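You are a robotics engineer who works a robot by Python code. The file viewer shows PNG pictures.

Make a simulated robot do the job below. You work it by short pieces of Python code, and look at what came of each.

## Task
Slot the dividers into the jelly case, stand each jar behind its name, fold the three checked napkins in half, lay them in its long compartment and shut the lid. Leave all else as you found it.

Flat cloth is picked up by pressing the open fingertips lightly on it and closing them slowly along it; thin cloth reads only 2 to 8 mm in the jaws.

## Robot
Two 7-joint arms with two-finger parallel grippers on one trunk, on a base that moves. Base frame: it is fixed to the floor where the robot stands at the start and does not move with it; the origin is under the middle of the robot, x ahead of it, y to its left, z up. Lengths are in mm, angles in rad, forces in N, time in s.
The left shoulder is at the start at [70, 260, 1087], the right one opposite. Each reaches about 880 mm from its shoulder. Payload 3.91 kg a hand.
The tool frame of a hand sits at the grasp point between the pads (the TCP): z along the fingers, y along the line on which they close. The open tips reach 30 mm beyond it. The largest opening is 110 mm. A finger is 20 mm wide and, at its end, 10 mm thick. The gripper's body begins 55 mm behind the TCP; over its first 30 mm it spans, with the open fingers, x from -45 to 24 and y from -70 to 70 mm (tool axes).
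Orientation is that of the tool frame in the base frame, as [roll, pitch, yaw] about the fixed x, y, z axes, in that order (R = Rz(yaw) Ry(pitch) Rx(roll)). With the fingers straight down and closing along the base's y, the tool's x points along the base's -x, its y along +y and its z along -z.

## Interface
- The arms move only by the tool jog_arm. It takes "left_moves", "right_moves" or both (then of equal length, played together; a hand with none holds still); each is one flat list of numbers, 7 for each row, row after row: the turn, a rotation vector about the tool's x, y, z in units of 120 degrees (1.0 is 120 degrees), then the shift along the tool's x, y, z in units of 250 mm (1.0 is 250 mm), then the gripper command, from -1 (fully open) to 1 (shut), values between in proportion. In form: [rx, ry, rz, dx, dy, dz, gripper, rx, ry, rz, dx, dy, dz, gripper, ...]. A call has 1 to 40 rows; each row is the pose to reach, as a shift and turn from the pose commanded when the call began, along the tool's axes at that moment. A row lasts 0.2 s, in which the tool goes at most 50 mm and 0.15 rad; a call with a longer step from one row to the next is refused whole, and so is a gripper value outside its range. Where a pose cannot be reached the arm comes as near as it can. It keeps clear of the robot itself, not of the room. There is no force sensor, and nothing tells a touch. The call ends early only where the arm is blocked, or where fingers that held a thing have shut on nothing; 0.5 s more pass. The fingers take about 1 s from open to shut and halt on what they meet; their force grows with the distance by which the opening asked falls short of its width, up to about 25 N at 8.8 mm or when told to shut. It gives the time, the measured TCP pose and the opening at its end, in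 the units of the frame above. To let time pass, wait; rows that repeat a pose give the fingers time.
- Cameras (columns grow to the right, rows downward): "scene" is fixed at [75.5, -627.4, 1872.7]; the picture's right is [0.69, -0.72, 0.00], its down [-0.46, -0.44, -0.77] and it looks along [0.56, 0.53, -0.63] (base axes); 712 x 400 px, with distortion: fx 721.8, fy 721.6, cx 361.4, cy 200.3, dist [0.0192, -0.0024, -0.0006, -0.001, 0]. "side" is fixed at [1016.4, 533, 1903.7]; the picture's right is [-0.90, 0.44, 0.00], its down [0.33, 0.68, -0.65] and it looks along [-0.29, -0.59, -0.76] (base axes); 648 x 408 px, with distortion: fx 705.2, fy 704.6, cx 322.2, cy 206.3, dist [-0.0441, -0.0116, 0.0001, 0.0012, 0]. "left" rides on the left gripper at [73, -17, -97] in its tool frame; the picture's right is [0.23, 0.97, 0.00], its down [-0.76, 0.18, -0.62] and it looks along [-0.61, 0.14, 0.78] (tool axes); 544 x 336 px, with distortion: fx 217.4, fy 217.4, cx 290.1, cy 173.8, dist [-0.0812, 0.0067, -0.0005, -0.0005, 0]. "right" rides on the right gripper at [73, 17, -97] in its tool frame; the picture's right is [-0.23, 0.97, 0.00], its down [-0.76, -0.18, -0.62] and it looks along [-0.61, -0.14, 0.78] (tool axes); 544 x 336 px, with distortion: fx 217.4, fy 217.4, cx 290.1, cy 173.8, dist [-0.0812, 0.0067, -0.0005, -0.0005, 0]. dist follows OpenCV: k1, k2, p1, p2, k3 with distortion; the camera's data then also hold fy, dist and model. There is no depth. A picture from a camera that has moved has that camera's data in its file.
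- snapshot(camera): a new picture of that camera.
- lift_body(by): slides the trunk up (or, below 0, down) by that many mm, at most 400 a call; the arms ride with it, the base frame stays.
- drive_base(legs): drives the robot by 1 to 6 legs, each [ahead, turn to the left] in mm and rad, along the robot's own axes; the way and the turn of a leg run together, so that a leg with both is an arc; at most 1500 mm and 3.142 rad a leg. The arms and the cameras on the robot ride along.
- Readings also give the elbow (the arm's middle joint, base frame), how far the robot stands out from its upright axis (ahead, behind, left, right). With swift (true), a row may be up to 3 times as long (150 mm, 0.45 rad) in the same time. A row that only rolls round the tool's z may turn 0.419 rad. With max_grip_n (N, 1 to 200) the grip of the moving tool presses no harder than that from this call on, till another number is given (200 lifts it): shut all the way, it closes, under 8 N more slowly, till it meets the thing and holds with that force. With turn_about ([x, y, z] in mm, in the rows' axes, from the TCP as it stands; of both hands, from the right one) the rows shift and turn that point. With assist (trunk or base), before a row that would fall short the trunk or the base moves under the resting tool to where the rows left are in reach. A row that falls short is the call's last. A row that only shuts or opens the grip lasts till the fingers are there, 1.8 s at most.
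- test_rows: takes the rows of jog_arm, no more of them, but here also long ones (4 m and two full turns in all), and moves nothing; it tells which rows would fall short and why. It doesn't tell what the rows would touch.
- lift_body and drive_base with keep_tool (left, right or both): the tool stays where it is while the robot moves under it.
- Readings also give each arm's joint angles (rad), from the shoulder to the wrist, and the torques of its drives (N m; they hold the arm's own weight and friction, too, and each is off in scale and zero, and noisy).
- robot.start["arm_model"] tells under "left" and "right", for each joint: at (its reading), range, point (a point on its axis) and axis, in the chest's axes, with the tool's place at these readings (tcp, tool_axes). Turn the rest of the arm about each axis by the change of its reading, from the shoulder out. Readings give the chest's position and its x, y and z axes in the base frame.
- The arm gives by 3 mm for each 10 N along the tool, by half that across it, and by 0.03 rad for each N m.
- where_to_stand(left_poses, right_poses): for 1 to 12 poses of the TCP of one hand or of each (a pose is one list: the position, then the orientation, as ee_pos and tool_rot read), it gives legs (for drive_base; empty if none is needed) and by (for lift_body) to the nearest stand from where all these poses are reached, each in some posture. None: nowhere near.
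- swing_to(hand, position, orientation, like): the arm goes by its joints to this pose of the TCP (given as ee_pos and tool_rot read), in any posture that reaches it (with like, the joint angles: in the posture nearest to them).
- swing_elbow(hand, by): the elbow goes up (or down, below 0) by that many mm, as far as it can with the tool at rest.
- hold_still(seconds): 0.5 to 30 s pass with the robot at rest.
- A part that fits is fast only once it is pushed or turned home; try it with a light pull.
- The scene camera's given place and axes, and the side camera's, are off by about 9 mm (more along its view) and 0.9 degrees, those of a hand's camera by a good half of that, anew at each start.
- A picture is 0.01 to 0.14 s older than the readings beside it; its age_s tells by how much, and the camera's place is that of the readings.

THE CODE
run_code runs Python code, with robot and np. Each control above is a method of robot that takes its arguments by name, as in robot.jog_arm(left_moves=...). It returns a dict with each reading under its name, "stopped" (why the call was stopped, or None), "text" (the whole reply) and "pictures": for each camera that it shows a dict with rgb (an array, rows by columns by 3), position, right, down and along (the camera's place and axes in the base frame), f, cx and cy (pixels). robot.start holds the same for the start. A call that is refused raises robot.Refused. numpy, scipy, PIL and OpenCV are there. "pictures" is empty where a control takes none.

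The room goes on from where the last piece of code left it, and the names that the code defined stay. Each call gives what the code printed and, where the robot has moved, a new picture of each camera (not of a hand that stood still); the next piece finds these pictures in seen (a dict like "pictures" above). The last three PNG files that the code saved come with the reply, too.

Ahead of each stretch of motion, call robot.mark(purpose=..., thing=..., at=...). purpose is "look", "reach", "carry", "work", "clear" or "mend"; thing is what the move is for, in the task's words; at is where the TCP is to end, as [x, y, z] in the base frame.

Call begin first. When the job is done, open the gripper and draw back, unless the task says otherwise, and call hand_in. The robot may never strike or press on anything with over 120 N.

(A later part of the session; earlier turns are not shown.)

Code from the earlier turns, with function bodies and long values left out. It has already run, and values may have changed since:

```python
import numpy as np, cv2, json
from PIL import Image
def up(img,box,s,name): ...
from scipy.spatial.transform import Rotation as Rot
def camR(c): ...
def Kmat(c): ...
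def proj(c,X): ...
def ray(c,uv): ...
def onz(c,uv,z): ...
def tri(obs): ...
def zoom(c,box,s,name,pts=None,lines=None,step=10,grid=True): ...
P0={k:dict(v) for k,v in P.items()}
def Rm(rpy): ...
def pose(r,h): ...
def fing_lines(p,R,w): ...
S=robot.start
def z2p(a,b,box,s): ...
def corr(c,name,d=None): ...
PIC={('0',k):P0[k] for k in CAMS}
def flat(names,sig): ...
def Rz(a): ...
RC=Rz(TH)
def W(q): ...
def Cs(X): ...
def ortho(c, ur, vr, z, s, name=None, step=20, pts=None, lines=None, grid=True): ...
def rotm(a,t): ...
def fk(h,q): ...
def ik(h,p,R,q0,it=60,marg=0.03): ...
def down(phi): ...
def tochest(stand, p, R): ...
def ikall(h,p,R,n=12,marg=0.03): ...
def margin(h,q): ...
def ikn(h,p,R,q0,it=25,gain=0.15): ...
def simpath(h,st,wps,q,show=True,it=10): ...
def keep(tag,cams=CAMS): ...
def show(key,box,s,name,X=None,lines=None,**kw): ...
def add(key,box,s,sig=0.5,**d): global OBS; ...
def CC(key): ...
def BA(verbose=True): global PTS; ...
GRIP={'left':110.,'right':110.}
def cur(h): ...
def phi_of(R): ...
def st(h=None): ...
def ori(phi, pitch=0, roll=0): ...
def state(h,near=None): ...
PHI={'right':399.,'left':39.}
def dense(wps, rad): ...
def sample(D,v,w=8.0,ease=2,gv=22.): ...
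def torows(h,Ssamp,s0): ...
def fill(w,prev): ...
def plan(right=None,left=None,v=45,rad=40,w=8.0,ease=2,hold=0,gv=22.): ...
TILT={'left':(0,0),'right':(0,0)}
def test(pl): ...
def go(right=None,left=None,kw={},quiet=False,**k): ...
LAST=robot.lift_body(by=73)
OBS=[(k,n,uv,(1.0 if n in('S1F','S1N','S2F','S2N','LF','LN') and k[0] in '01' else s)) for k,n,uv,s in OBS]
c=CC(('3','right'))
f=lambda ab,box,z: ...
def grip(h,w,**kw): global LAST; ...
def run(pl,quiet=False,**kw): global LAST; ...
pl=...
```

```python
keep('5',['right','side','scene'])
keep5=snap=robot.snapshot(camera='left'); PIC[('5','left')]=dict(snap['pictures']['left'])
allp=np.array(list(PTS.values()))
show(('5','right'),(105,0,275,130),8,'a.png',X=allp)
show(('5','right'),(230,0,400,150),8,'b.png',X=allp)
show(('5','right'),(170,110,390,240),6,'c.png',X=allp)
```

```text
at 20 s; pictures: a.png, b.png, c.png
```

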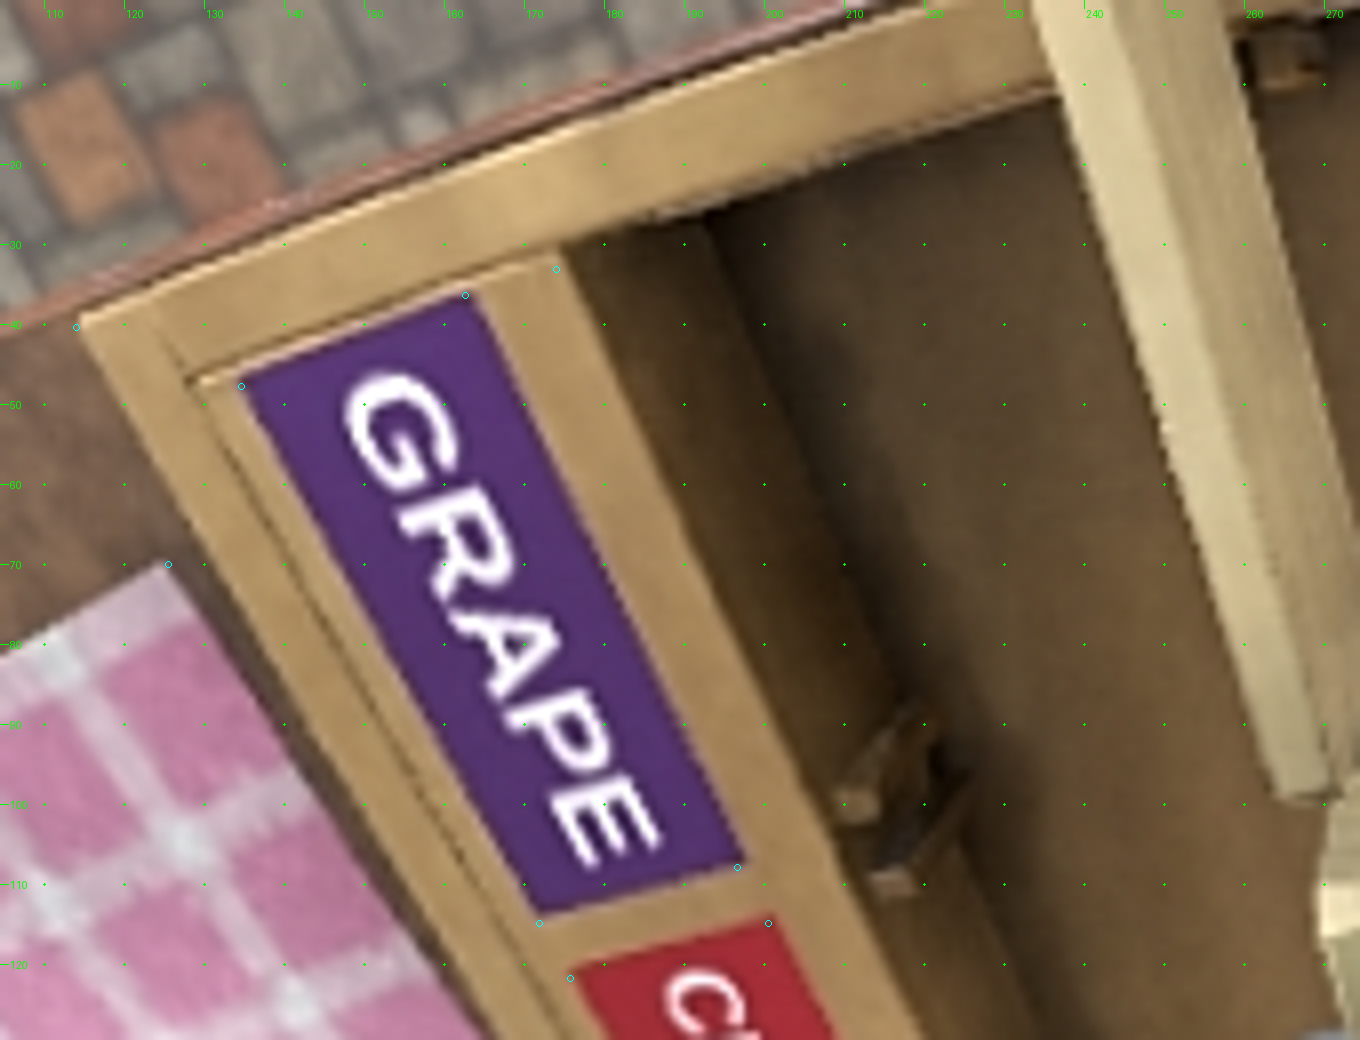

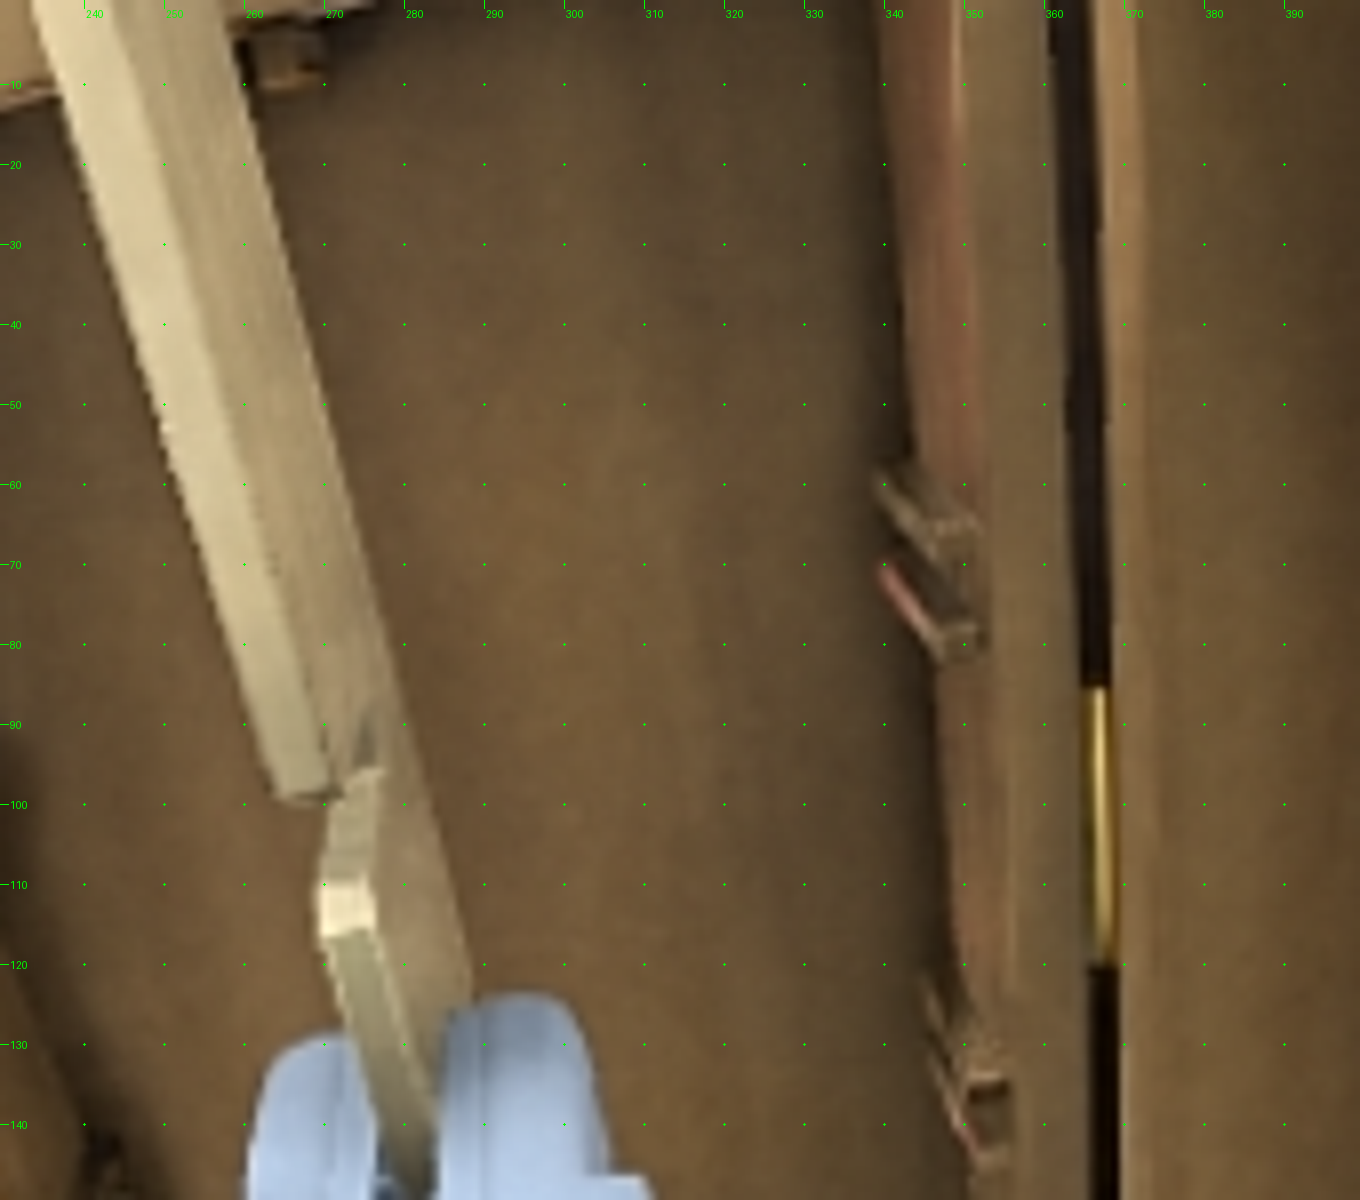

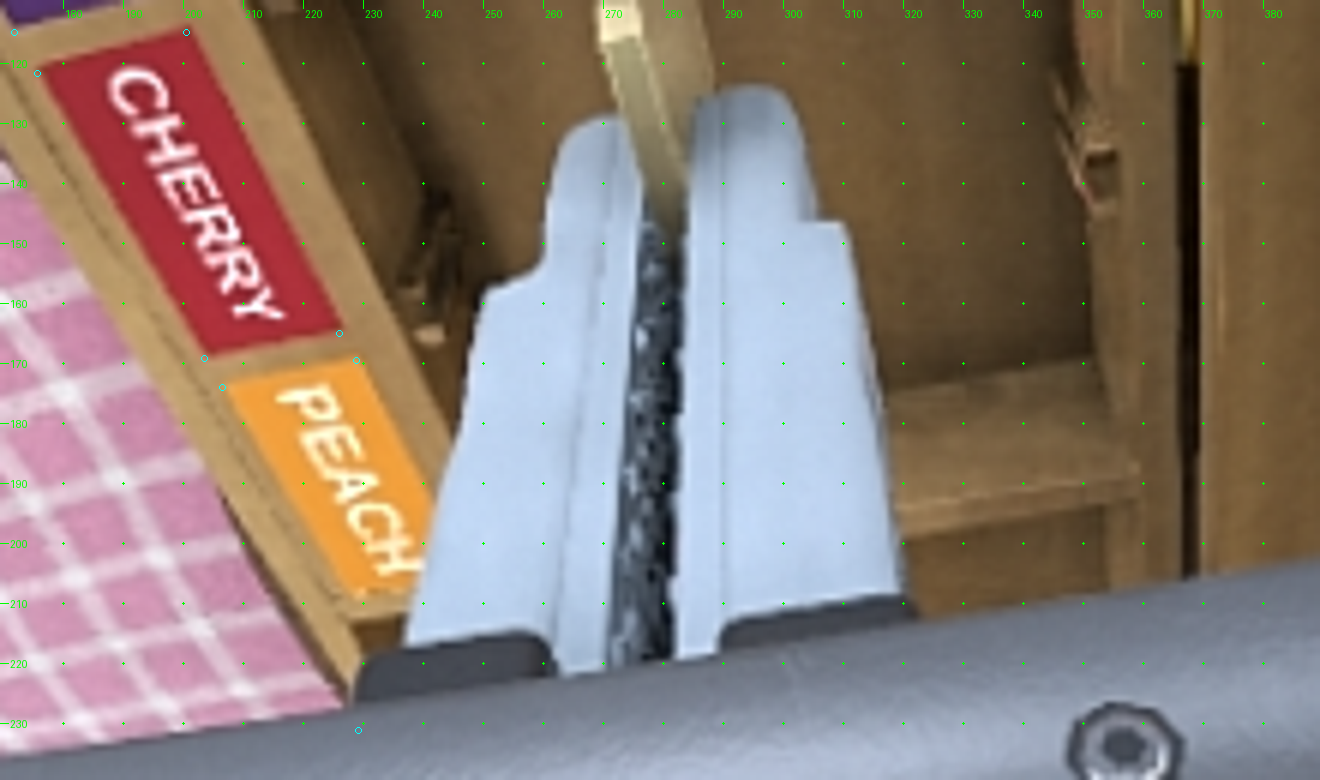

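```python
add(('5','right'),(105,0),8,cNL=(76,319),pFL=(166,560),gNL=(237,376),gFL=(470,286),gNR=(540,919),gFR=(748,862),hNL=(572,967),hFL=(774,911),iNL=(561,250))
add(('5','right'),(170,110),6,hNR=(209,358),hFR=(345,333),eNL=(226,385),eFL=(357,358),eNR=(353,596))
BA(False)
for n in sorted(PTS):
    if n[0] in 'ghei' or n[0]=='c': print(n,Cs(PTS[n]).round(1))
# nominal camera mount in tool frame
def mount(h):
    sg=1 if h=='right' else -1
    A=[];
    for key in PICPOSE:
        if key[1]==h:
            p,R=PICPOSE[key]; A.append((R.T@(PIC[key]['position']-p),camR(PIC[key])@R))
    return np.mean([a[0] for a in A],0),Rot.from_matrix([a[1] for a in A]).mean().as_matrix()
PICPOSE={('0','right'):pose(S,'right'),('0','left'):pose(S,'left'),('5','right'):pose(LAST,'right'),('5','left'):pose(LAST,'left')}
for key in PICPOSE:
    p,R=PICPOSE[key]; print(key,(R.T@(PIC[key]['position']-p)).round(2),(camR(PIC[key])@R).round(4).tolist())
```

```text
('0', 'scene') rms 0.24 [] 
('0', 'side') rms 0.25 [] 
('0', 'left') rms 0.4 [('K', [-1.1, -0.1])] [ 0.1  0.6  0.3 -0.1 -0.  -0. ]
('0', 'right') rms 0.24 [] [-0.  -0.3  0.   0.1 -0.  -0. ]
('1', 'left') rms 0.19 [] [ 0.2 -0.4 -0.2  0.2  0.   0.1]
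('1', 'right') rms 0.26 [] [ 0.   0.3 -0.1  0.  -0.   0. ]
('3', 'right') rms 0.11 [] [ 0.2 -0.1  0.2  0.   0.1 -0.2]
('5', 'right') rms 0.13 [] [ 0.   0.  -0.1 -0.  -0.   0.2]
scene [0.23 0.44 0.25] [  0.4   2.9 -11.7]
side [-0.41  0.02 -0.32] [-5.2 -1.   5.1]
left [0.49 0.26 0.21] [1.1 1.3 1. ]
right [ 0.47 -0.16 -0.05] [3.2 1.2 2.5]
cNL [  2.4 504.9 819.9]
cNR [ 1.500e+00 -1.000e-01  8.201e+02]
eFL [ 41.1 372.2 821.6]
eNL [ 15.8 371.9 821.6]
eNR [ 15.7 316.2 821.6]
gFL [ 41.5 496.1 821.6]
gFR [ 41.  440.2 821.6]
gNL [ 16.1 495.9 821.7]
gNR [ 15.8 440.1 821.6]
hFL [ 41.2 434.2 821.6]
hFR [ 41.  377.9 821.6]
hNL [ 16.  433.8 821.6]
hNR [ 15.8 378.3 821.6]
iNL [ 50.6 496.3 820.9]
('0', 'right') [ 72.7   16.98 -96.69] [[-0.2273, 0.9738, -0.0005], [-0.7616, -0.1781, -0.6231], [-0.6069, -0.1412, 0.7821]]
('0', 'left') [ 72.8  -17.02 -96.73] [[0.2279, 0.9737, -0.0008], [-0.7605, 0.1775, -0.6246], [-0.608, 0.1429, 0.781]]
('5', 'right') [ 73.    17.21 -96.64] [[-0.2277, 0.9737, 0.0004], [-0.7619, -0.1779, -0.6227], [-0.6063, -0.1421, 0.7824]]
('5', 'left') [ 72.67 -17.04 -96.93] [[0.2276, 0.9738, -0.0009], [-0.7605, 0.1772, -0.6247], [-0.6081, 0.1429, 0.7809]]
at 20 s; pictures: none, as the robot has not moved
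```

```python
def nomcam(h):
    sg=1 if h=='right' else -1
    c=dict(P0[h]); c['position']=np.array([72.8,17.05*sg,-96.75]); c['right']=np.array([-0.2277*sg,0.9737,0]); c['down']=np.array([-0.7612,-0.178*sg,-0.6236]); c['along']=np.array([-0.6072,-0.142*sg,0.7818]); return c
def toolcam(h): return corr(nomcam(h),h)
def toolpose(key):
    # tool pose implied by the (corrected) picture pose
    c=CC(key); t=toolcam(key[1]); R=camR(c).T@camR(t); return c['position']-R@t['position'],R
def onplane(c,uv,axis,val):
    d=ray(c,uv); t=(val-c['position'][axis])/d[:,axis]; return c['position']+d*t[:,None]
for k in [('4','right'),('5','right')]:
    p,R=toolpose(k); print(k,Cs(p).round(2),phi_of(R),(RC.T@R[:,2]).round(4))
tc=toolcam('right')
pp=[z2p(*x,(230,0),8) for x in [(32,0),(110,0),(273,799),(335,790),(320,938),(376,928)]]
for z in (11,12,13): print(z,onplane(tc,pp,2,z).round(2).tolist())
pp=[z2p(*x,(230,0),8) for x in [(222,0),(472,990)]]
print('bottom edge',onplane(tc,pp,2,62).round(2))
c=CC(('5','right'))
g=lambda ab,box,s,z:Cs(onz(c,[z2p(*x,box,s) for x in ab],z)).round(1).tolist()
print('left wall inner',g([(561,243),(1055,92),(190,380)],(105,0),8,820.6),g([(228,35),(370,-3)],(230,0),8,820.6))
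print('front inner edge',g([(565,255),(925,1040)],(105,0),8,821),g([(450,432)],(170,110),6,821))
print('back wall inner',g([(965,5),(985,560),(1012,1080)],(230,0),8,820.6),g([(1137,465)],(170,110),6,820.6))
print('partition',g([(905,505),(1130,472),(910,538),(1130,503)],(170,110),6,820.6))
for z in (814,818):
  print(z,'rib left wall',g([(262,92),(315,88),(255,40),(318,35)],(230,0),8,z))
  print('front ribs',g([(856,803),(892,882)],(105,0),8,z),g([(410,292),(428,333)],(170,110),6,z))
  print('back ribs',g([(955,524),(960,645),(987,1078),(993,1155)],(230,0),8,z))
ortho(c,(30,190),(300,510),819,6,'a.png',step=10)
```

```text
('4', 'right') [  88.42 -128.31  847.48] -179.82987081234066 [ 6.3e-03 -3.0e-04 -1.0e+00]
('5', 'right') [112.88 420.6  900.42] -90.03406821696224 [-5.6e-03 -9.0e-04 -1.0e+00]
11 [[77.19, -1.33, 11.0], [76.21, 2.43, 11.0], [34.88, -1.68, 11.0], [34.53, 2.23, 11.0], [25.27, -1.45, 11.0], [25.1, 2.3, 11.0]]
12 [[77.27, -1.52, 12.0], [76.28, 2.27, 12.0], [34.56, -1.88, 12.0], [34.2, 2.07, 12.0], [24.86, -1.65, 12.0], [24.68, 2.14, 12.0]]
13 [[77.34, -1.72, 13.0], [76.34, 2.11, 13.0], [34.23, -2.08, 13.0], [33.87, 1.9, 13.0], [24.44, -1.84, 13.0], [24.27, 1.97, 13.0]]
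bottom edge [[77.32  2.17 62.  ]
 [-4.69  1.49 62.  ]]
left wall inner [[50.8, 496.9, 820.6], [97.2, 495.9, 820.6], [10.5, 497.0, 820.6]] [[112.4, 496.2, 820.6], [124.4, 496.0, 820.6]]
front inner edge [[50.8, 495.9, 821.0], [50.7, 415.9, 821.0]] [[50.2, 352.4, 821.0]]
back wall inner [[171.7, 485.1, 820.6], [169.9, 440.4, 820.6], [169.4, 382.9, 820.6]] [[170.0, 316.0, 820.6]]
partition [[126.8, 315.6, 820.6], [168.7, 314.5, 820.6], [126.5, 306.6, 820.6], [168.4, 306.4, 820.6]]
814 rib left wall [[113.2, 491.7, 814.0], [117.8, 490.9, 814.0], [113.8, 495.6, 814.0], [119.1, 494.6, 814.0]]
front ribs [[51.8, 441.1, 814.0], [51.9, 431.8, 814.0]] [[51.5, 378.3, 814.0], [51.3, 369.4, 814.0]]
back ribs [[168.6, 442.5, 814.0], [168.2, 430.7, 814.0], [167.9, 379.8, 814.0], [168.0, 368.9, 814.0]]
818 rib left wall [[113.7, 491.7, 818.0], [118.1, 490.9, 818.0], [114.2, 495.4, 818.0], [119.4, 494.5, 818.0]]
front ribs [[53.6, 442.2, 818.0], [53.7, 433.1, 818.0]] [[53.3, 380.8, 818.0], [53.1, 372.1, 818.0]]
back ribs [[167.8, 443.6, 818.0], [167.4, 432.0, 818.0], [167.1, 382.2, 818.0], [167.2, 371.6, 818.0]]
at 20 s; pictures: a.png
```

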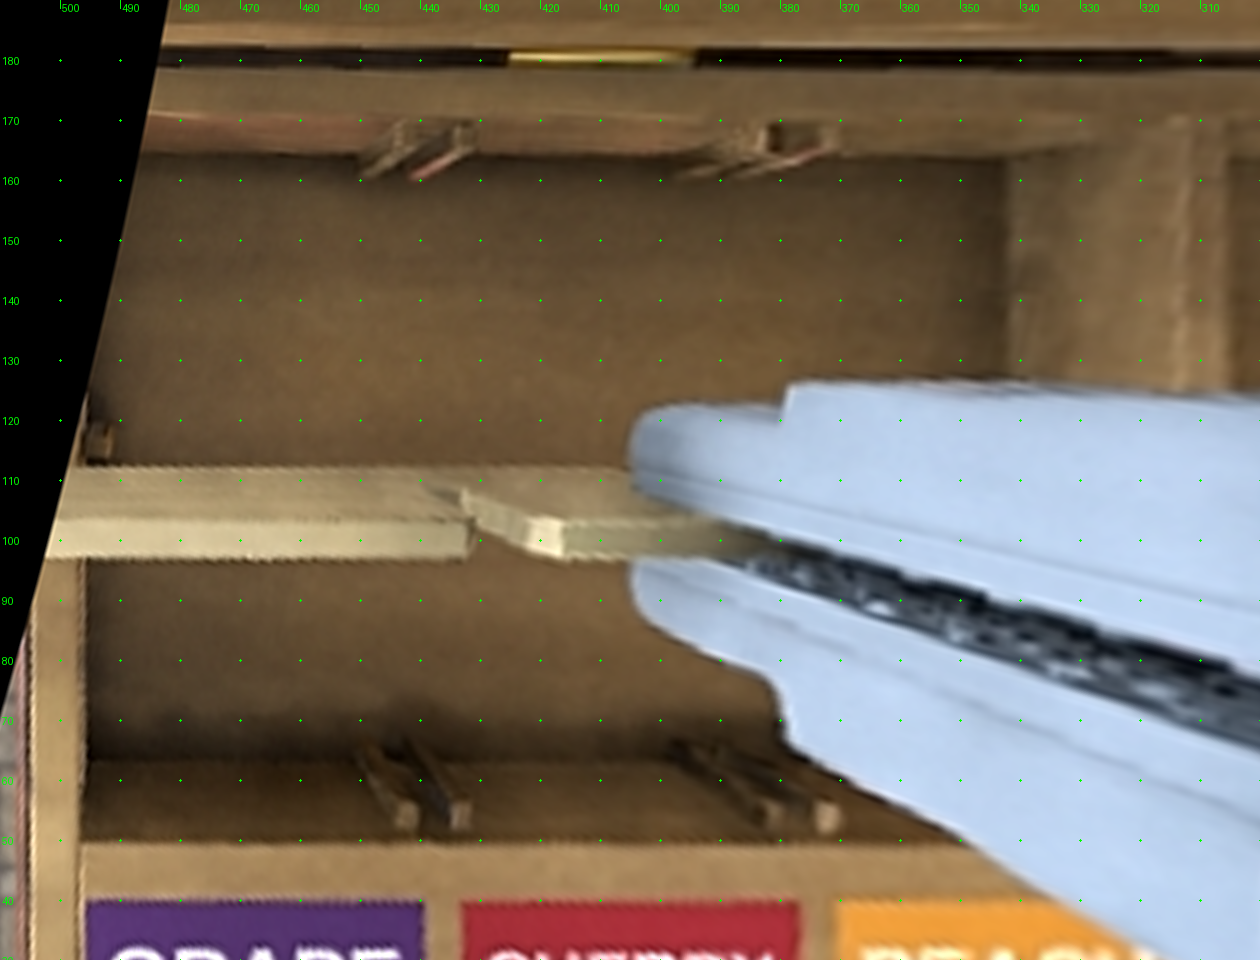

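```python
def snapkey(tag,h):
    PIC[(tag,h)]=dict(LAST['pictures'][h]) if h in LAST.get('pictures',{}) else dict(robot.snapshot(camera=h)['pictures'][h]); return (tag,h)
def cur(h):
    p,R=pose(LAST,h)
    pic=LAST.get('pictures',{}).get(h)
    if pic is not None:
        t=nomcam(h); R2=camR(pic).T@camR(t)
        if Rot.from_matrix(R2@R.T).magnitude()<0.006: R=Rot.from_matrix([R,R2,R2]).mean().as_matrix()
    return p,R
print(LAST['pictures'].keys())
r=go(right=[(110.3,407.1,886.5,269.9,0.36,0)],v=12,hold=1)
k=snapkey('6','right'); p,R=toolpose(k)
def held(p,R,pts): return Cs(p+np.array(pts,float)@R.T).round(2)
print(held(p,R,[(88.5,0.1,62),(-91.5,0.1,62)]))
```

```text
dict_keys([])
t 21.6 rows 5 chest [316.6, 34.5, 1289.3]
right uvz [110.5 407.8 887.3] phi -90.14 zaxis [-0.0016  0.005  -1.    ] w 2.9 q [ 1.5   0.26 -2.    1.22 -1.12  0.09 -1.46]
[[110.98 496.99 825.78]
 [110.72 317.   824.53]]
at 22 s; pictures: scene, right, side
```

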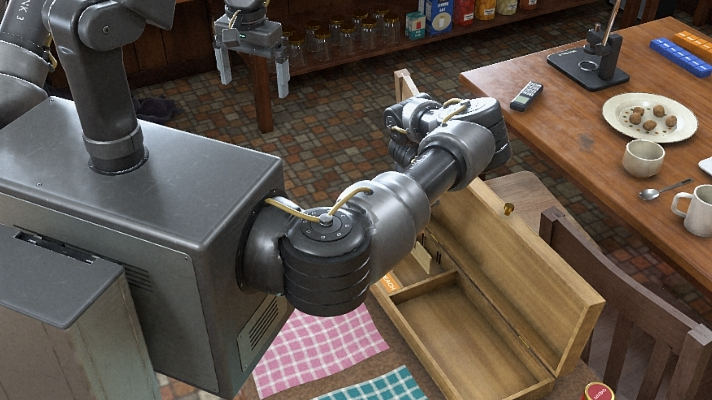

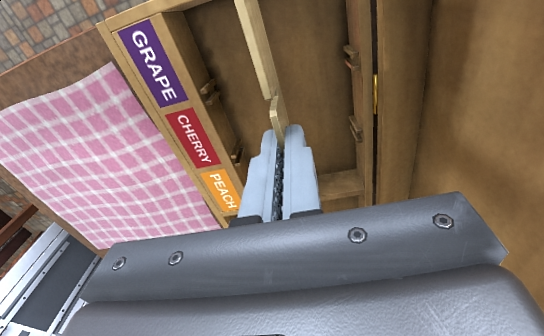

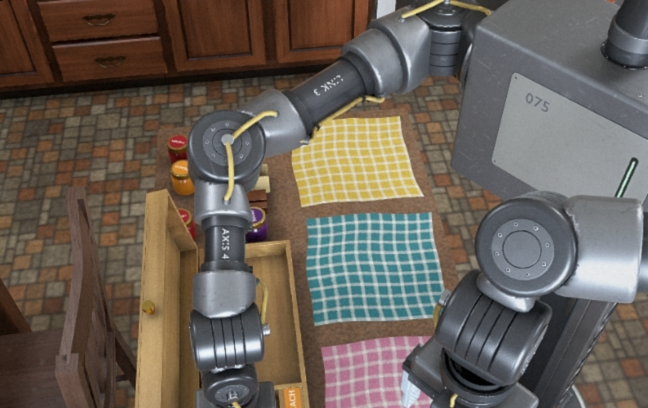

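```python
from scipy.ndimage import map_coordinates
def sampleimg(c,Xc):
    uv=proj(c,W(Xc)); img=c['rgb'].astype(float)
    ok=(uv[:,0]>1)&(uv[:,0]<img.shape[1]-2)&(uv[:,1]>1)&(uv[:,1]<img.shape[0]-2)
    return np.stack([map_coordinates(img[...,i],[uv[:,1],uv[:,0]],order=1,mode='nearest') for i in range(3)],1),ok
def edge(c,p0,nrm,tan,L,z,rng_=3.0):
    ts=np.linspace(-rng_,rng_,61); ls=np.linspace(-L,L,15)
    X=np.array([[p0[0]+nrm[0]*t+tan[0]*l,p0[1]+nrm[1]*t+tan[1]*l,z] for t in ts for l in ls])
    I,ok=sampleimg(c,X)
    if not ok.all(): return np.nan
    I=I.reshape(len(ts),len(ls),3).mean(1); a=I[:8].mean(0); b=I[-8:].mean(0)
    if np.linalg.norm(b-a)<25: return np.nan
    f=(I-a)@(b-a)/((b-a)@(b-a)); i=np.argmax(f>0.5)
    return ts[i-1]+(0.5-f[i-1])/(f[i]-f[i-1])*(ts[1]-ts[0])
def labels(key,z=821.6):
    c=CC(key); out={}
    for n,vc in (('g',468.05),('h',406.05),('e',344.05)):
        out[n+'N']=16+edge(c,(16,vc),(1,0),(0,1),12,z); out[n+'F']=41.1+edge(c,(41.1,vc),(1,0),(0,1),12,z)
        out[n+'L']=vc+28+edge(c,(28.5,vc+28),(0,1),(1,0),7,z,2.6); out[n+'R']=vc-28+edge(c,(28.5,vc-28),(0,1),(1,0),7,z,2.6)
    print(key,{k:round(float(v),2) for k,v in out.items()}); return out
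labels(('5','right'));labels(('6','right'));labels(('1','right'));labels(('1','left'));labels(('0','scene'))
c=CC(('6','right'));ortho(c,(30,190),(300,510),815,6,'a.png',step=10)
show(('6','scene'),(390,215,470,300),12,'b.png',lines=[p+np.array([(88.5,0,12),(88.5,0,62),(-91.5,0,62),(-91.5,0,12)])@R.T,W([(50.6,314.8,820.6),(170.2,314.8,820.6),(170.2,496.8,820.6)])])
```

```text
('5', 'right') {'gN': 15.56, 'gF': 41.38, 'gL': 495.76, 'gR': 440.02, 'hN': 15.42, 'hF': 41.22, 'hL': 433.89, 'hR': 378.39, 'eN': 15.32, 'eF': 41.13, 'eL': 372.33, 'eR': 316.1}
('6', 'right') {'gN': 16.44, 'gF': 42.31, 'gL': 495.35, 'gR': 439.58, 'hN': 16.3, 'hF': 42.12, 'hL': 433.46, 'hR': 377.86, 'eN': 16.05, 'eF': 41.98, 'eL': 371.92, 'eR': 315.7}
('1', 'right') {'gN': 15.99, 'gF': 41.56, 'gL': 496.6, 'gR': 439.82, 'hN': 15.88, 'hF': 41.49, 'hL': 434.33, 'hR': 378.12, 'eN': 15.56, 'eF': 41.38, 'eL': 371.28, 'eR': 316.88}
('1', 'left') {'gN': 16.19, 'gF': 41.32, 'gL': 496.7, 'gR': 440.06, 'hN': 15.91, 'hF': 41.27, 'hL': 434.11, 'hR': 378.25, 'eN': nan, 'eF': 41.31, 'eL': 372.16, 'eR': nan}
('0', 'scene') {'gN': 16.0, 'gF': 41.6, 'gL': 496.68, 'gR': 440.15, 'hN': 15.77, 'hF': 41.45, 'hL': 434.3, 'hR': 378.18, 'eN': 15.56, 'eF': 41.3, 'eL': 371.14, 'eR': 317.48}
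Traceback (most recent call last):
  File "code30", line 24, in <module>
    show(('6','scene'),(390,215,470,300),12,'b.png',lines=[p+np.array([(88.5,0,12),(88.5,0,62),(-91.5,0,62),(-91.5,0,12)])@R.T,W([(50.6,314.8,820.6),(170.2,314.8,820.6),(170.2,496.8,820.6)])])
    ~~~~^^^^^^^^^^^^^^^^^^^^^^^^^^^^^^^^^^^^^^^^^^^^^^^^^^^^^^^^^^^^^^^^^^^^^^^^^^^^^^^^^^^^^^^^^^^^^^^^^^^^^^^^^^^^^^^^^^^^^^^^^^^^^^^^^^^^^^^^^^^^^^^^^^^^^^^^^^^^^^^^^^^^^^^^^^^^^^^^^^^^^^^^
  File "code16", line 7, in show
    c=CC(key); zoom(c,box,s,name,pts=None if X is None else proj(c,X),lines=None if lines is None else [proj(c,L) for L in lines],**kw)
  File "code17", line 13, in CC
    return corr(PIC[key],key[1],CORR[key[1]]+PD.get(key,0))
                ~~~^^^^^
KeyError: ('6', 'scene')
at 22 s; pictures: a.png
```

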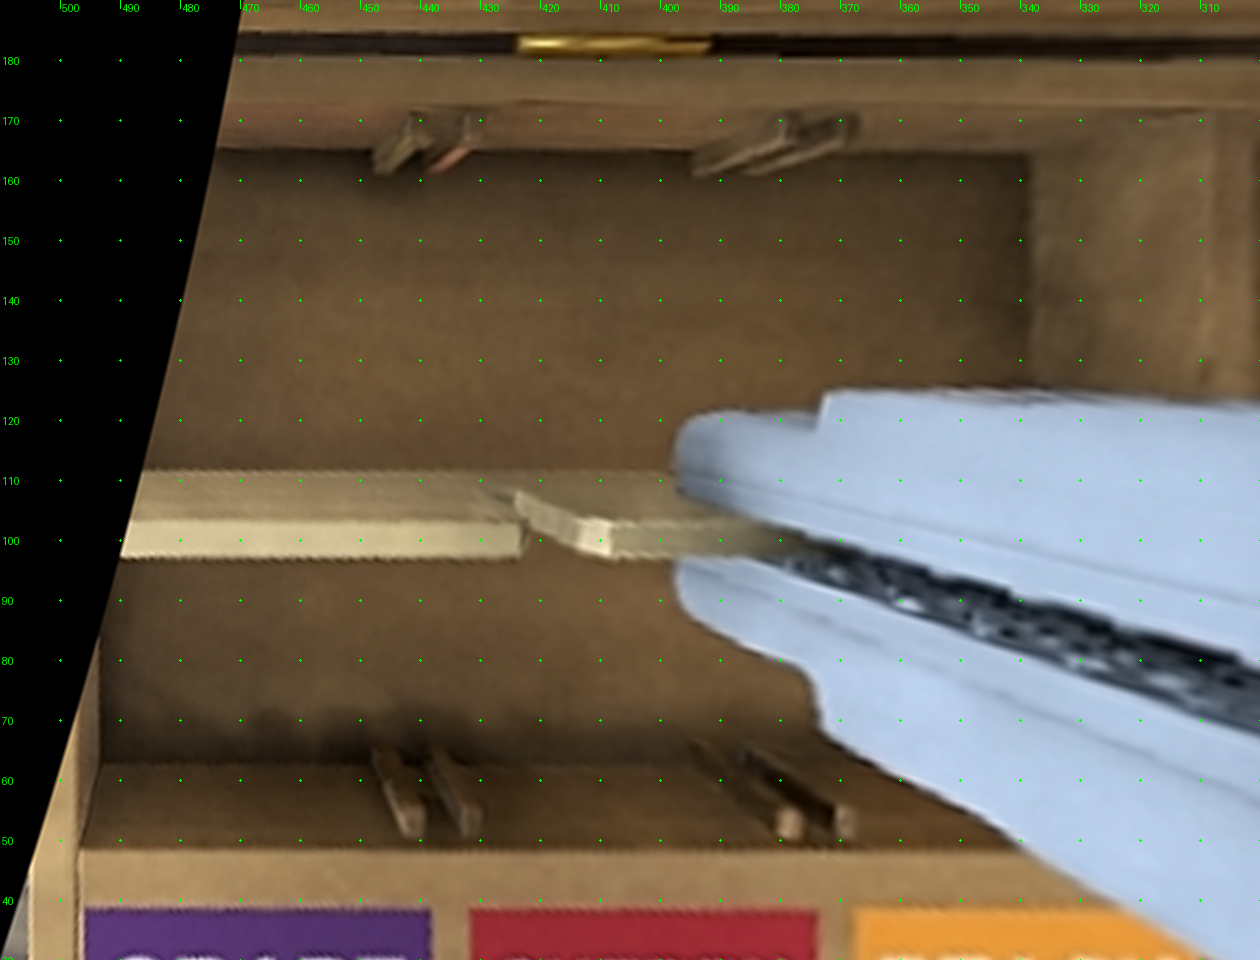

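```python
def rel(h,ds,v=6,g=None,hold=0,quiet=False,rad=1.0,**kw):
    s=state(h,PHI[h]); L=[s]
    for d in ds:
        d=list(d)+[0]*(6-len(d)); e=s.copy(); e[:6]+=d[:6]
        if len(d)>6: e[6]=d[6]
        else: e[6]=L[-1][6]
        L.append(e)
    Sx=sample(dense(L,rad),v,ease=1)
    if hold: Sx=np.vstack([Sx]+[Sx[-1:]]*hold)
    t=TILT[h]; r=run({h:(Sx,s)},quiet=quiet,**kw); TILT[h]=t; return r
def cur(h):
    p,R=pose(LAST,h)
    pic=robot.snapshot(camera=h)['pictures'][h]
    t=nomcam(h); R2=camR(pic).T@camR(t)
    if Rot.from_matrix(R2@R.T).magnitude()<0.006: R=Rot.from_matrix([R,R2,R2]).mean().as_matrix()
    return p,R
r=rel('right',[(0.4,-1.6,-1.5),(0.4,-1.6,-17)],v=4)
k=snapkey('7','right'); p,R=toolpose(k); print(held(p,R,[(88.5,0.1,62),(-91.5,0.1,62)])); labels(k)
def pair(k1,k2,box,s,name):
    ims=[np.array(Image.fromarray(PIC[k]['rgb']).crop(box).resize(((box[2]-box[0])*s,(box[3]-box[1])*s),Image.BICUBIC)) for k in(k1,k2)]
    Image.fromarray(np.hstack(ims)).save(name)
pair(('6','right'),k,(225,0,315,150),6,'a.png')
print(LAST['right_joint torques'])
```

```text
t 23.2 rows 6 chest [316.7, 34.5, 1289.3]
right uvz [110.6 406.3 870.5] phi -90.1 zaxis [-0.0014  0.0063 -1.    ] w 2.9 q [ 1.48  0.25 -2.01  1.19 -1.1   0.08 -1.48]
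[[111.1  495.66 808.79]
 [110.84 315.66 807.54]]
('7', 'right') {'gN': 16.24, 'gF': 42.13, 'gL': 495.52, 'gR': 439.74, 'hN': 16.12, 'hF': 42.01, 'hL': 433.63, 'hR': 377.97, 'eN': 15.92, 'eF': 41.85, 'eL': 372.1, 'eR': 316.39}
[23.76, -0.64, 6.06, -1.59, 0.42, -0.02, 0.02]
at 23 s; pictures: scene, right, side, a.png
```

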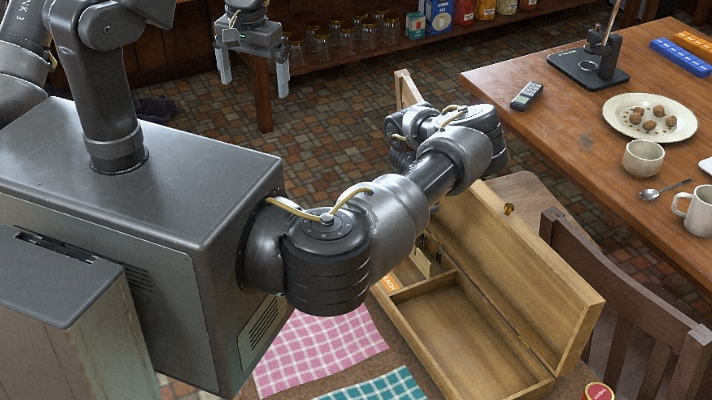

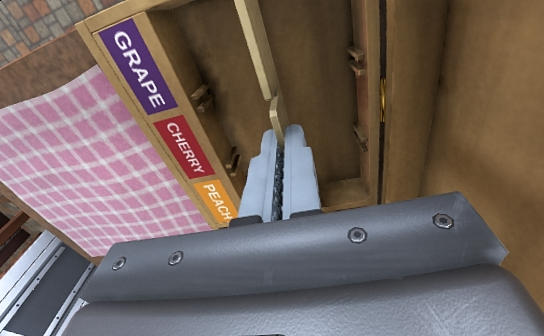

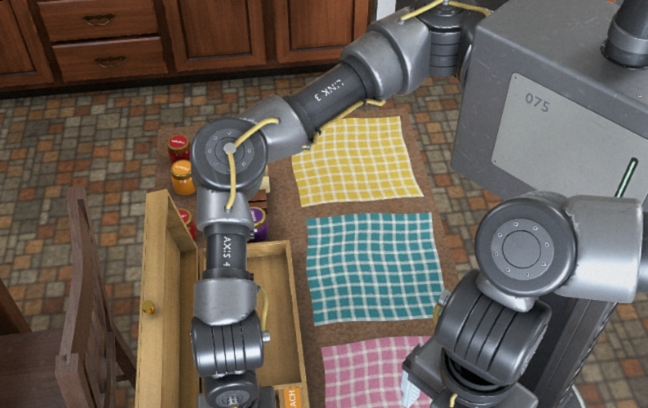

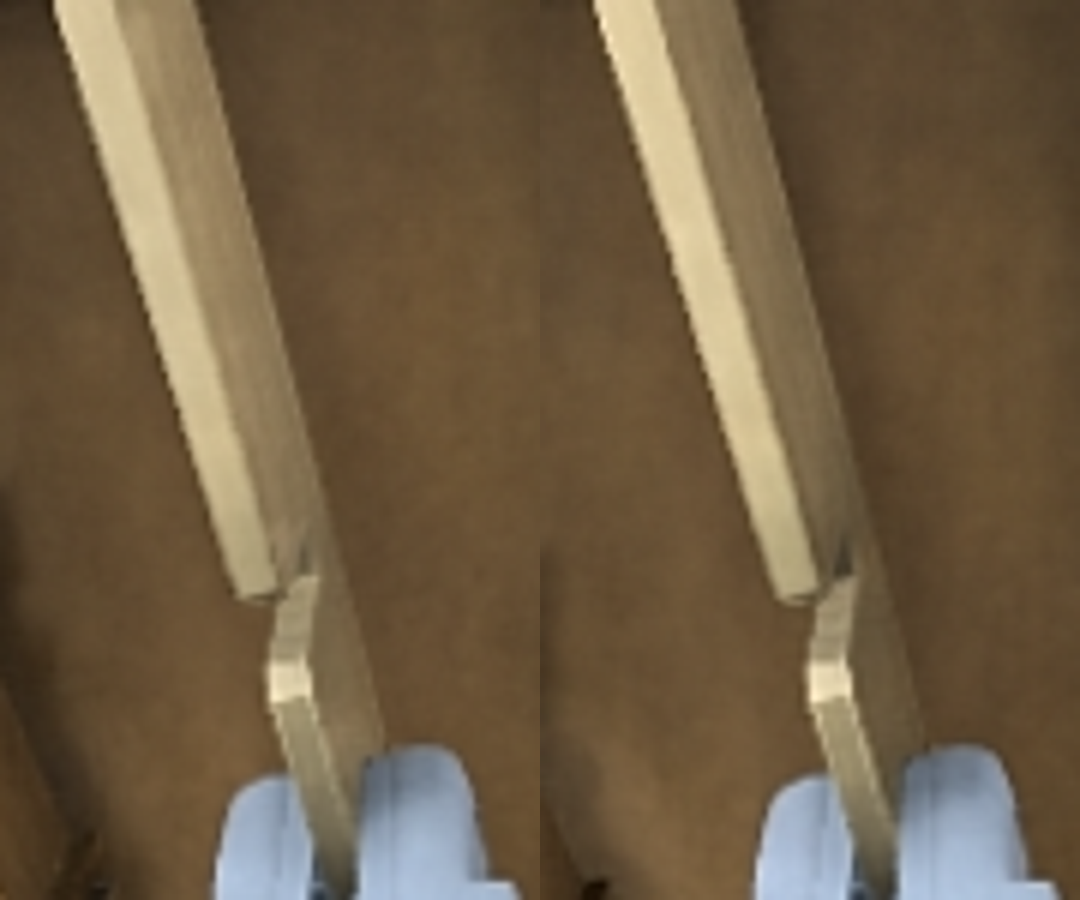

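```python
robot.mark(purpose="work",thing="long divider",at=list(W((110.6,406.3,847.5))))
r=rel('right',[(0,0,-23)],v=6,hold=1)
k=snapkey('8','right'); p,R=toolpose(k); print(held(p,R,[(88.5,0.1,62),(-91.5,0.1,62)])); labels(k)
pair(('7','right'),k,(225,0,315,150),6,'a.png')
print(LAST['right_joint torques'])
```

```text
t 24.5 rows 6 chest [316.8, 34.5, 1289.3]
right uvz [110.8 406.  847.1] phi -90.11 zaxis [-0.0014  0.0061 -1.    ] w 2.9 q [ 1.43  0.23 -2.03  1.13 -1.06  0.08 -1.5 ]
[[111.04 495.18 785.38]
 [110.77 315.19 784.17]]
('8', 'right') {'gN': 16.74, 'gF': 42.46, 'gL': 495.24, 'gR': 439.7, 'hN': 16.74, 'hF': 42.34, 'hL': 433.67, 'hR': 378.31, 'eN': 16.43, 'eF': 42.1, 'eL': 372.44, 'eR': nan}
[24.01, -0.14, 6.12, -1.35, 0.39, -0.1, 0.06]
at 25 s; pictures: scene, right, side, a.png
```

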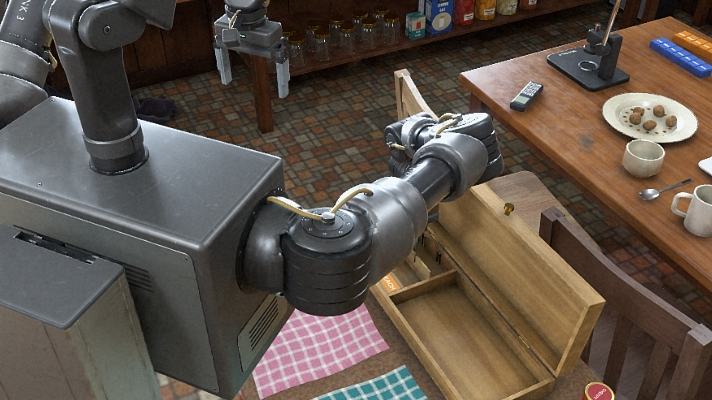

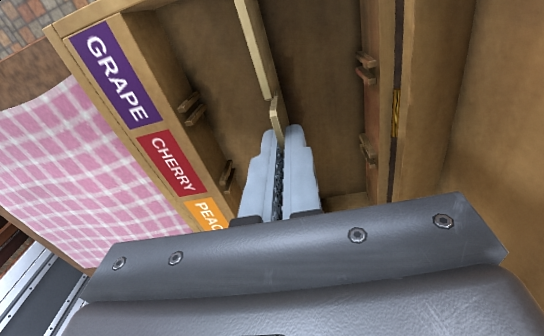

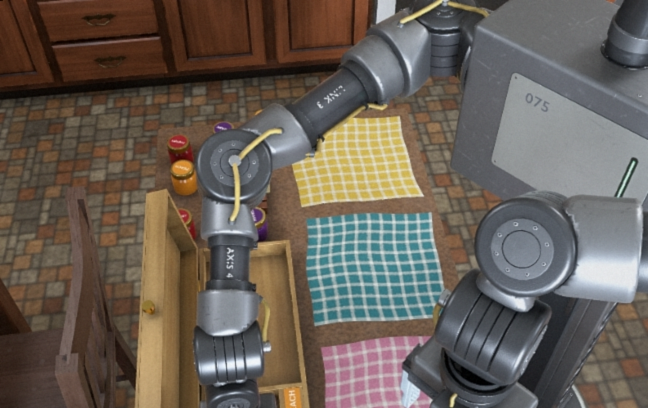

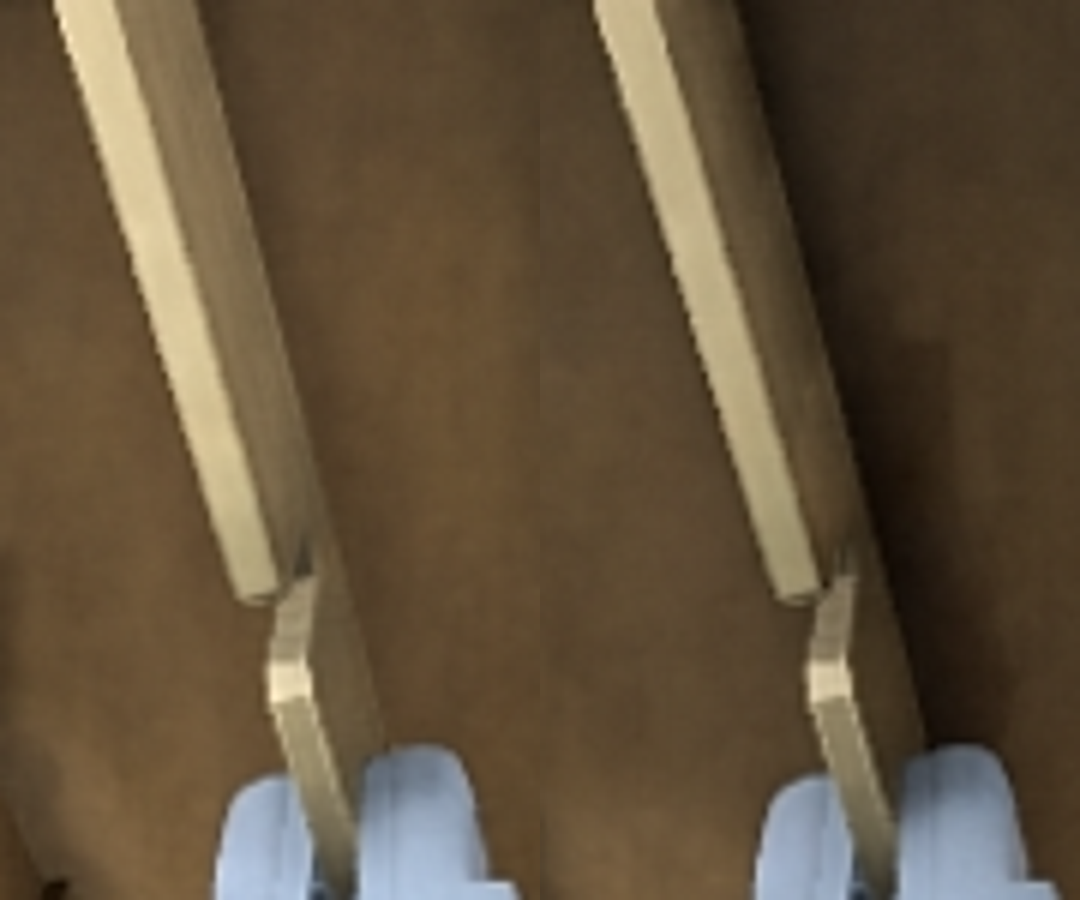

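```python
r=rel('right',[(0,0,-3)],v=3,hold=1)
k=snapkey('9','right'); p,R=toolpose(k); print(held(p,R,[(88.5,0.1,62),(-91.5,0.1,62)])); labels(k)
pair(('8','right'),k,(225,0,315,150),6,'a.png')
print(LAST['right_joint torques'])
```

```text
t 25.4 rows 4 chest [316.1, 34.4, 1289.4]
right uvz [110.9 406.1 846.5] phi -90.09 zaxis [ 1.0e-04  6.8e-03 -1.0e+00] w 2.9 q [ 1.43  0.23 -2.03  1.13 -1.06  0.08 -1.51]
[[111.24 495.34 784.88]
 [111.04 315.34 783.49]]
('9', 'right') {'gN': 15.98, 'gF': 41.92, 'gL': 495.35, 'gR': 439.48, 'hN': 15.91, 'hF': 41.78, 'hL': 433.39, 'hR': 377.71, 'eN': 15.78, 'eF': 41.72, 'eL': 371.82, 'eR': nan}
[22.42, 0.17, 6.13, -1.0, 0.57, -0.03, 0.05]
at 25 s; pictures: scene, side, a.png
```

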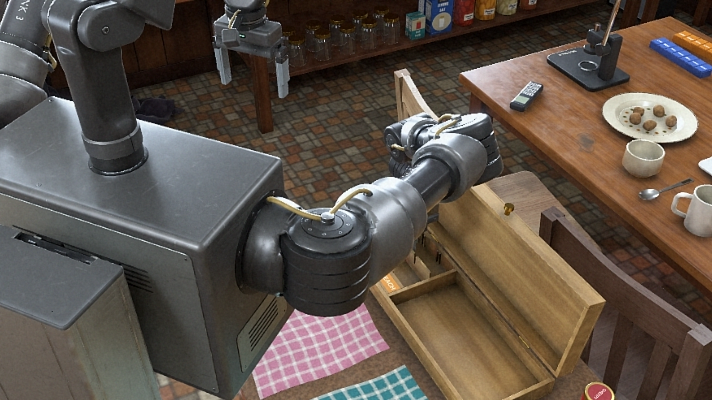

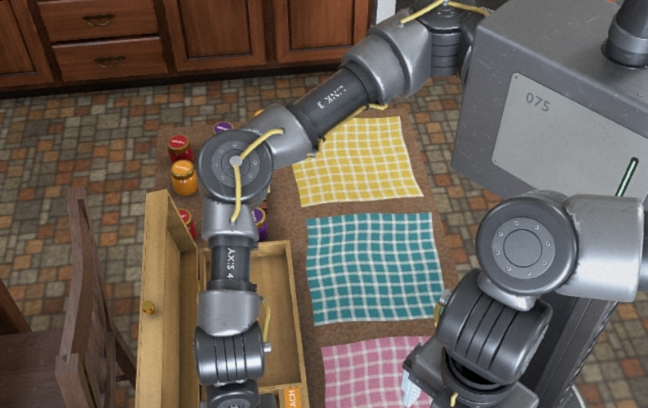

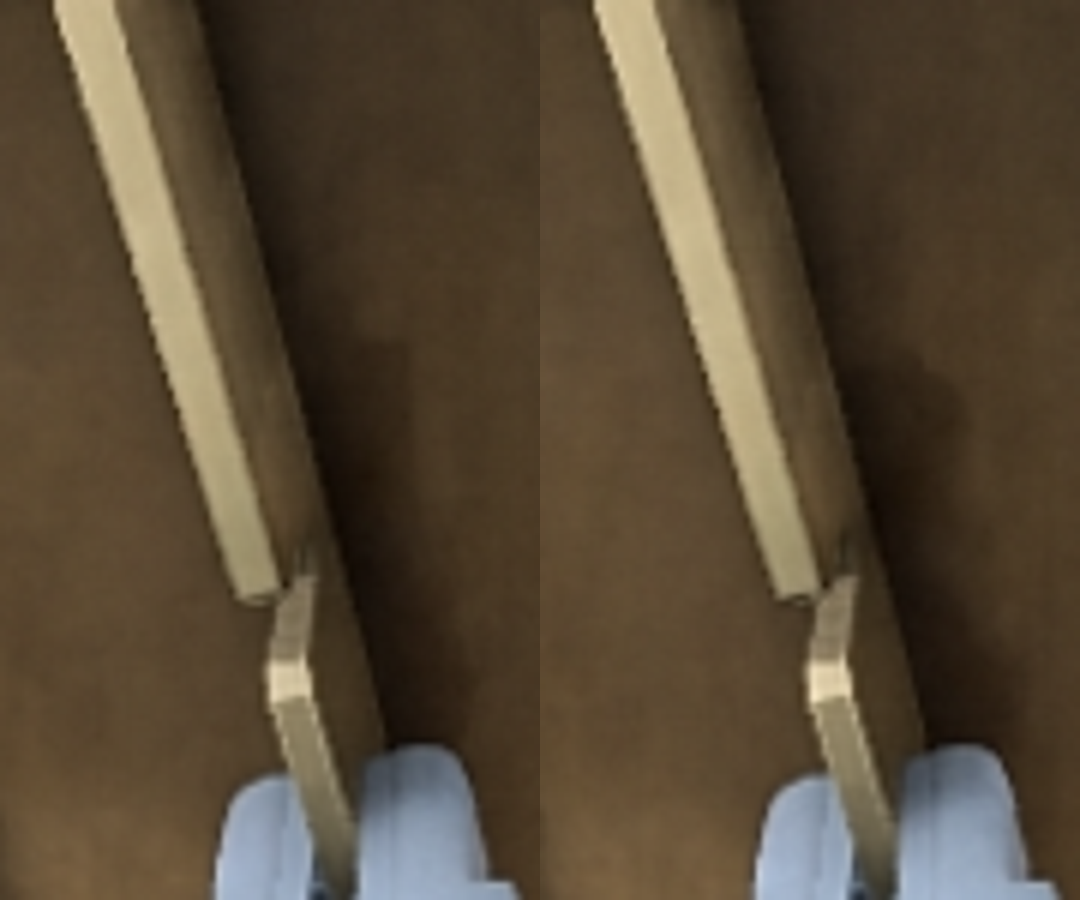

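```python
robot.mark(purpose="clear",thing="long divider",at=list(W((110.6,406,890))))
r=grip('right',18)
r=rel('right',[(0,0,45,0,0,0,24)],v=25,quiet=True)
k=snapkey('10','right')
robot.mark(purpose="reach",thing="short divider",at=list(W((69.3,-165.3,847))))
TILT['right']=(0,0)
pl=plan(right=[(100,150,915,235,0,0,24),(69.3,-165.3,910,180,0,0,24),(69.3,-165.3,880,180,0,0,24)],rad=[100,25],v=45); test(pl)
r=run(pl)
Image.fromarray(PIC[k]['rgb']).resize((1632,1008),Image.BICUBIC).save('a.png')
```

```text
right uvz [110.9 406.3 844.4] phi -90.09 zaxis [-0.001   0.0067 -1.    ] w 17.9 q [ 1.43  0.23 -2.03  1.13 -1.06  0.08 -1.51]
16 rows: every row is in reach
t 31.5 rows 16 chest [316.5, 34.2, 1289.6]
right uvz [  66.9 -165.4  880. ] phi 179.61 zaxis [ 4.2e-03  8.0e-04 -1.0e+00] w 23.9 q [ 1.51  1.8  -2.13  2.   -0.99 -0.23 -0.76]
at 31 s; pictures: scene, right, side, a.png
```

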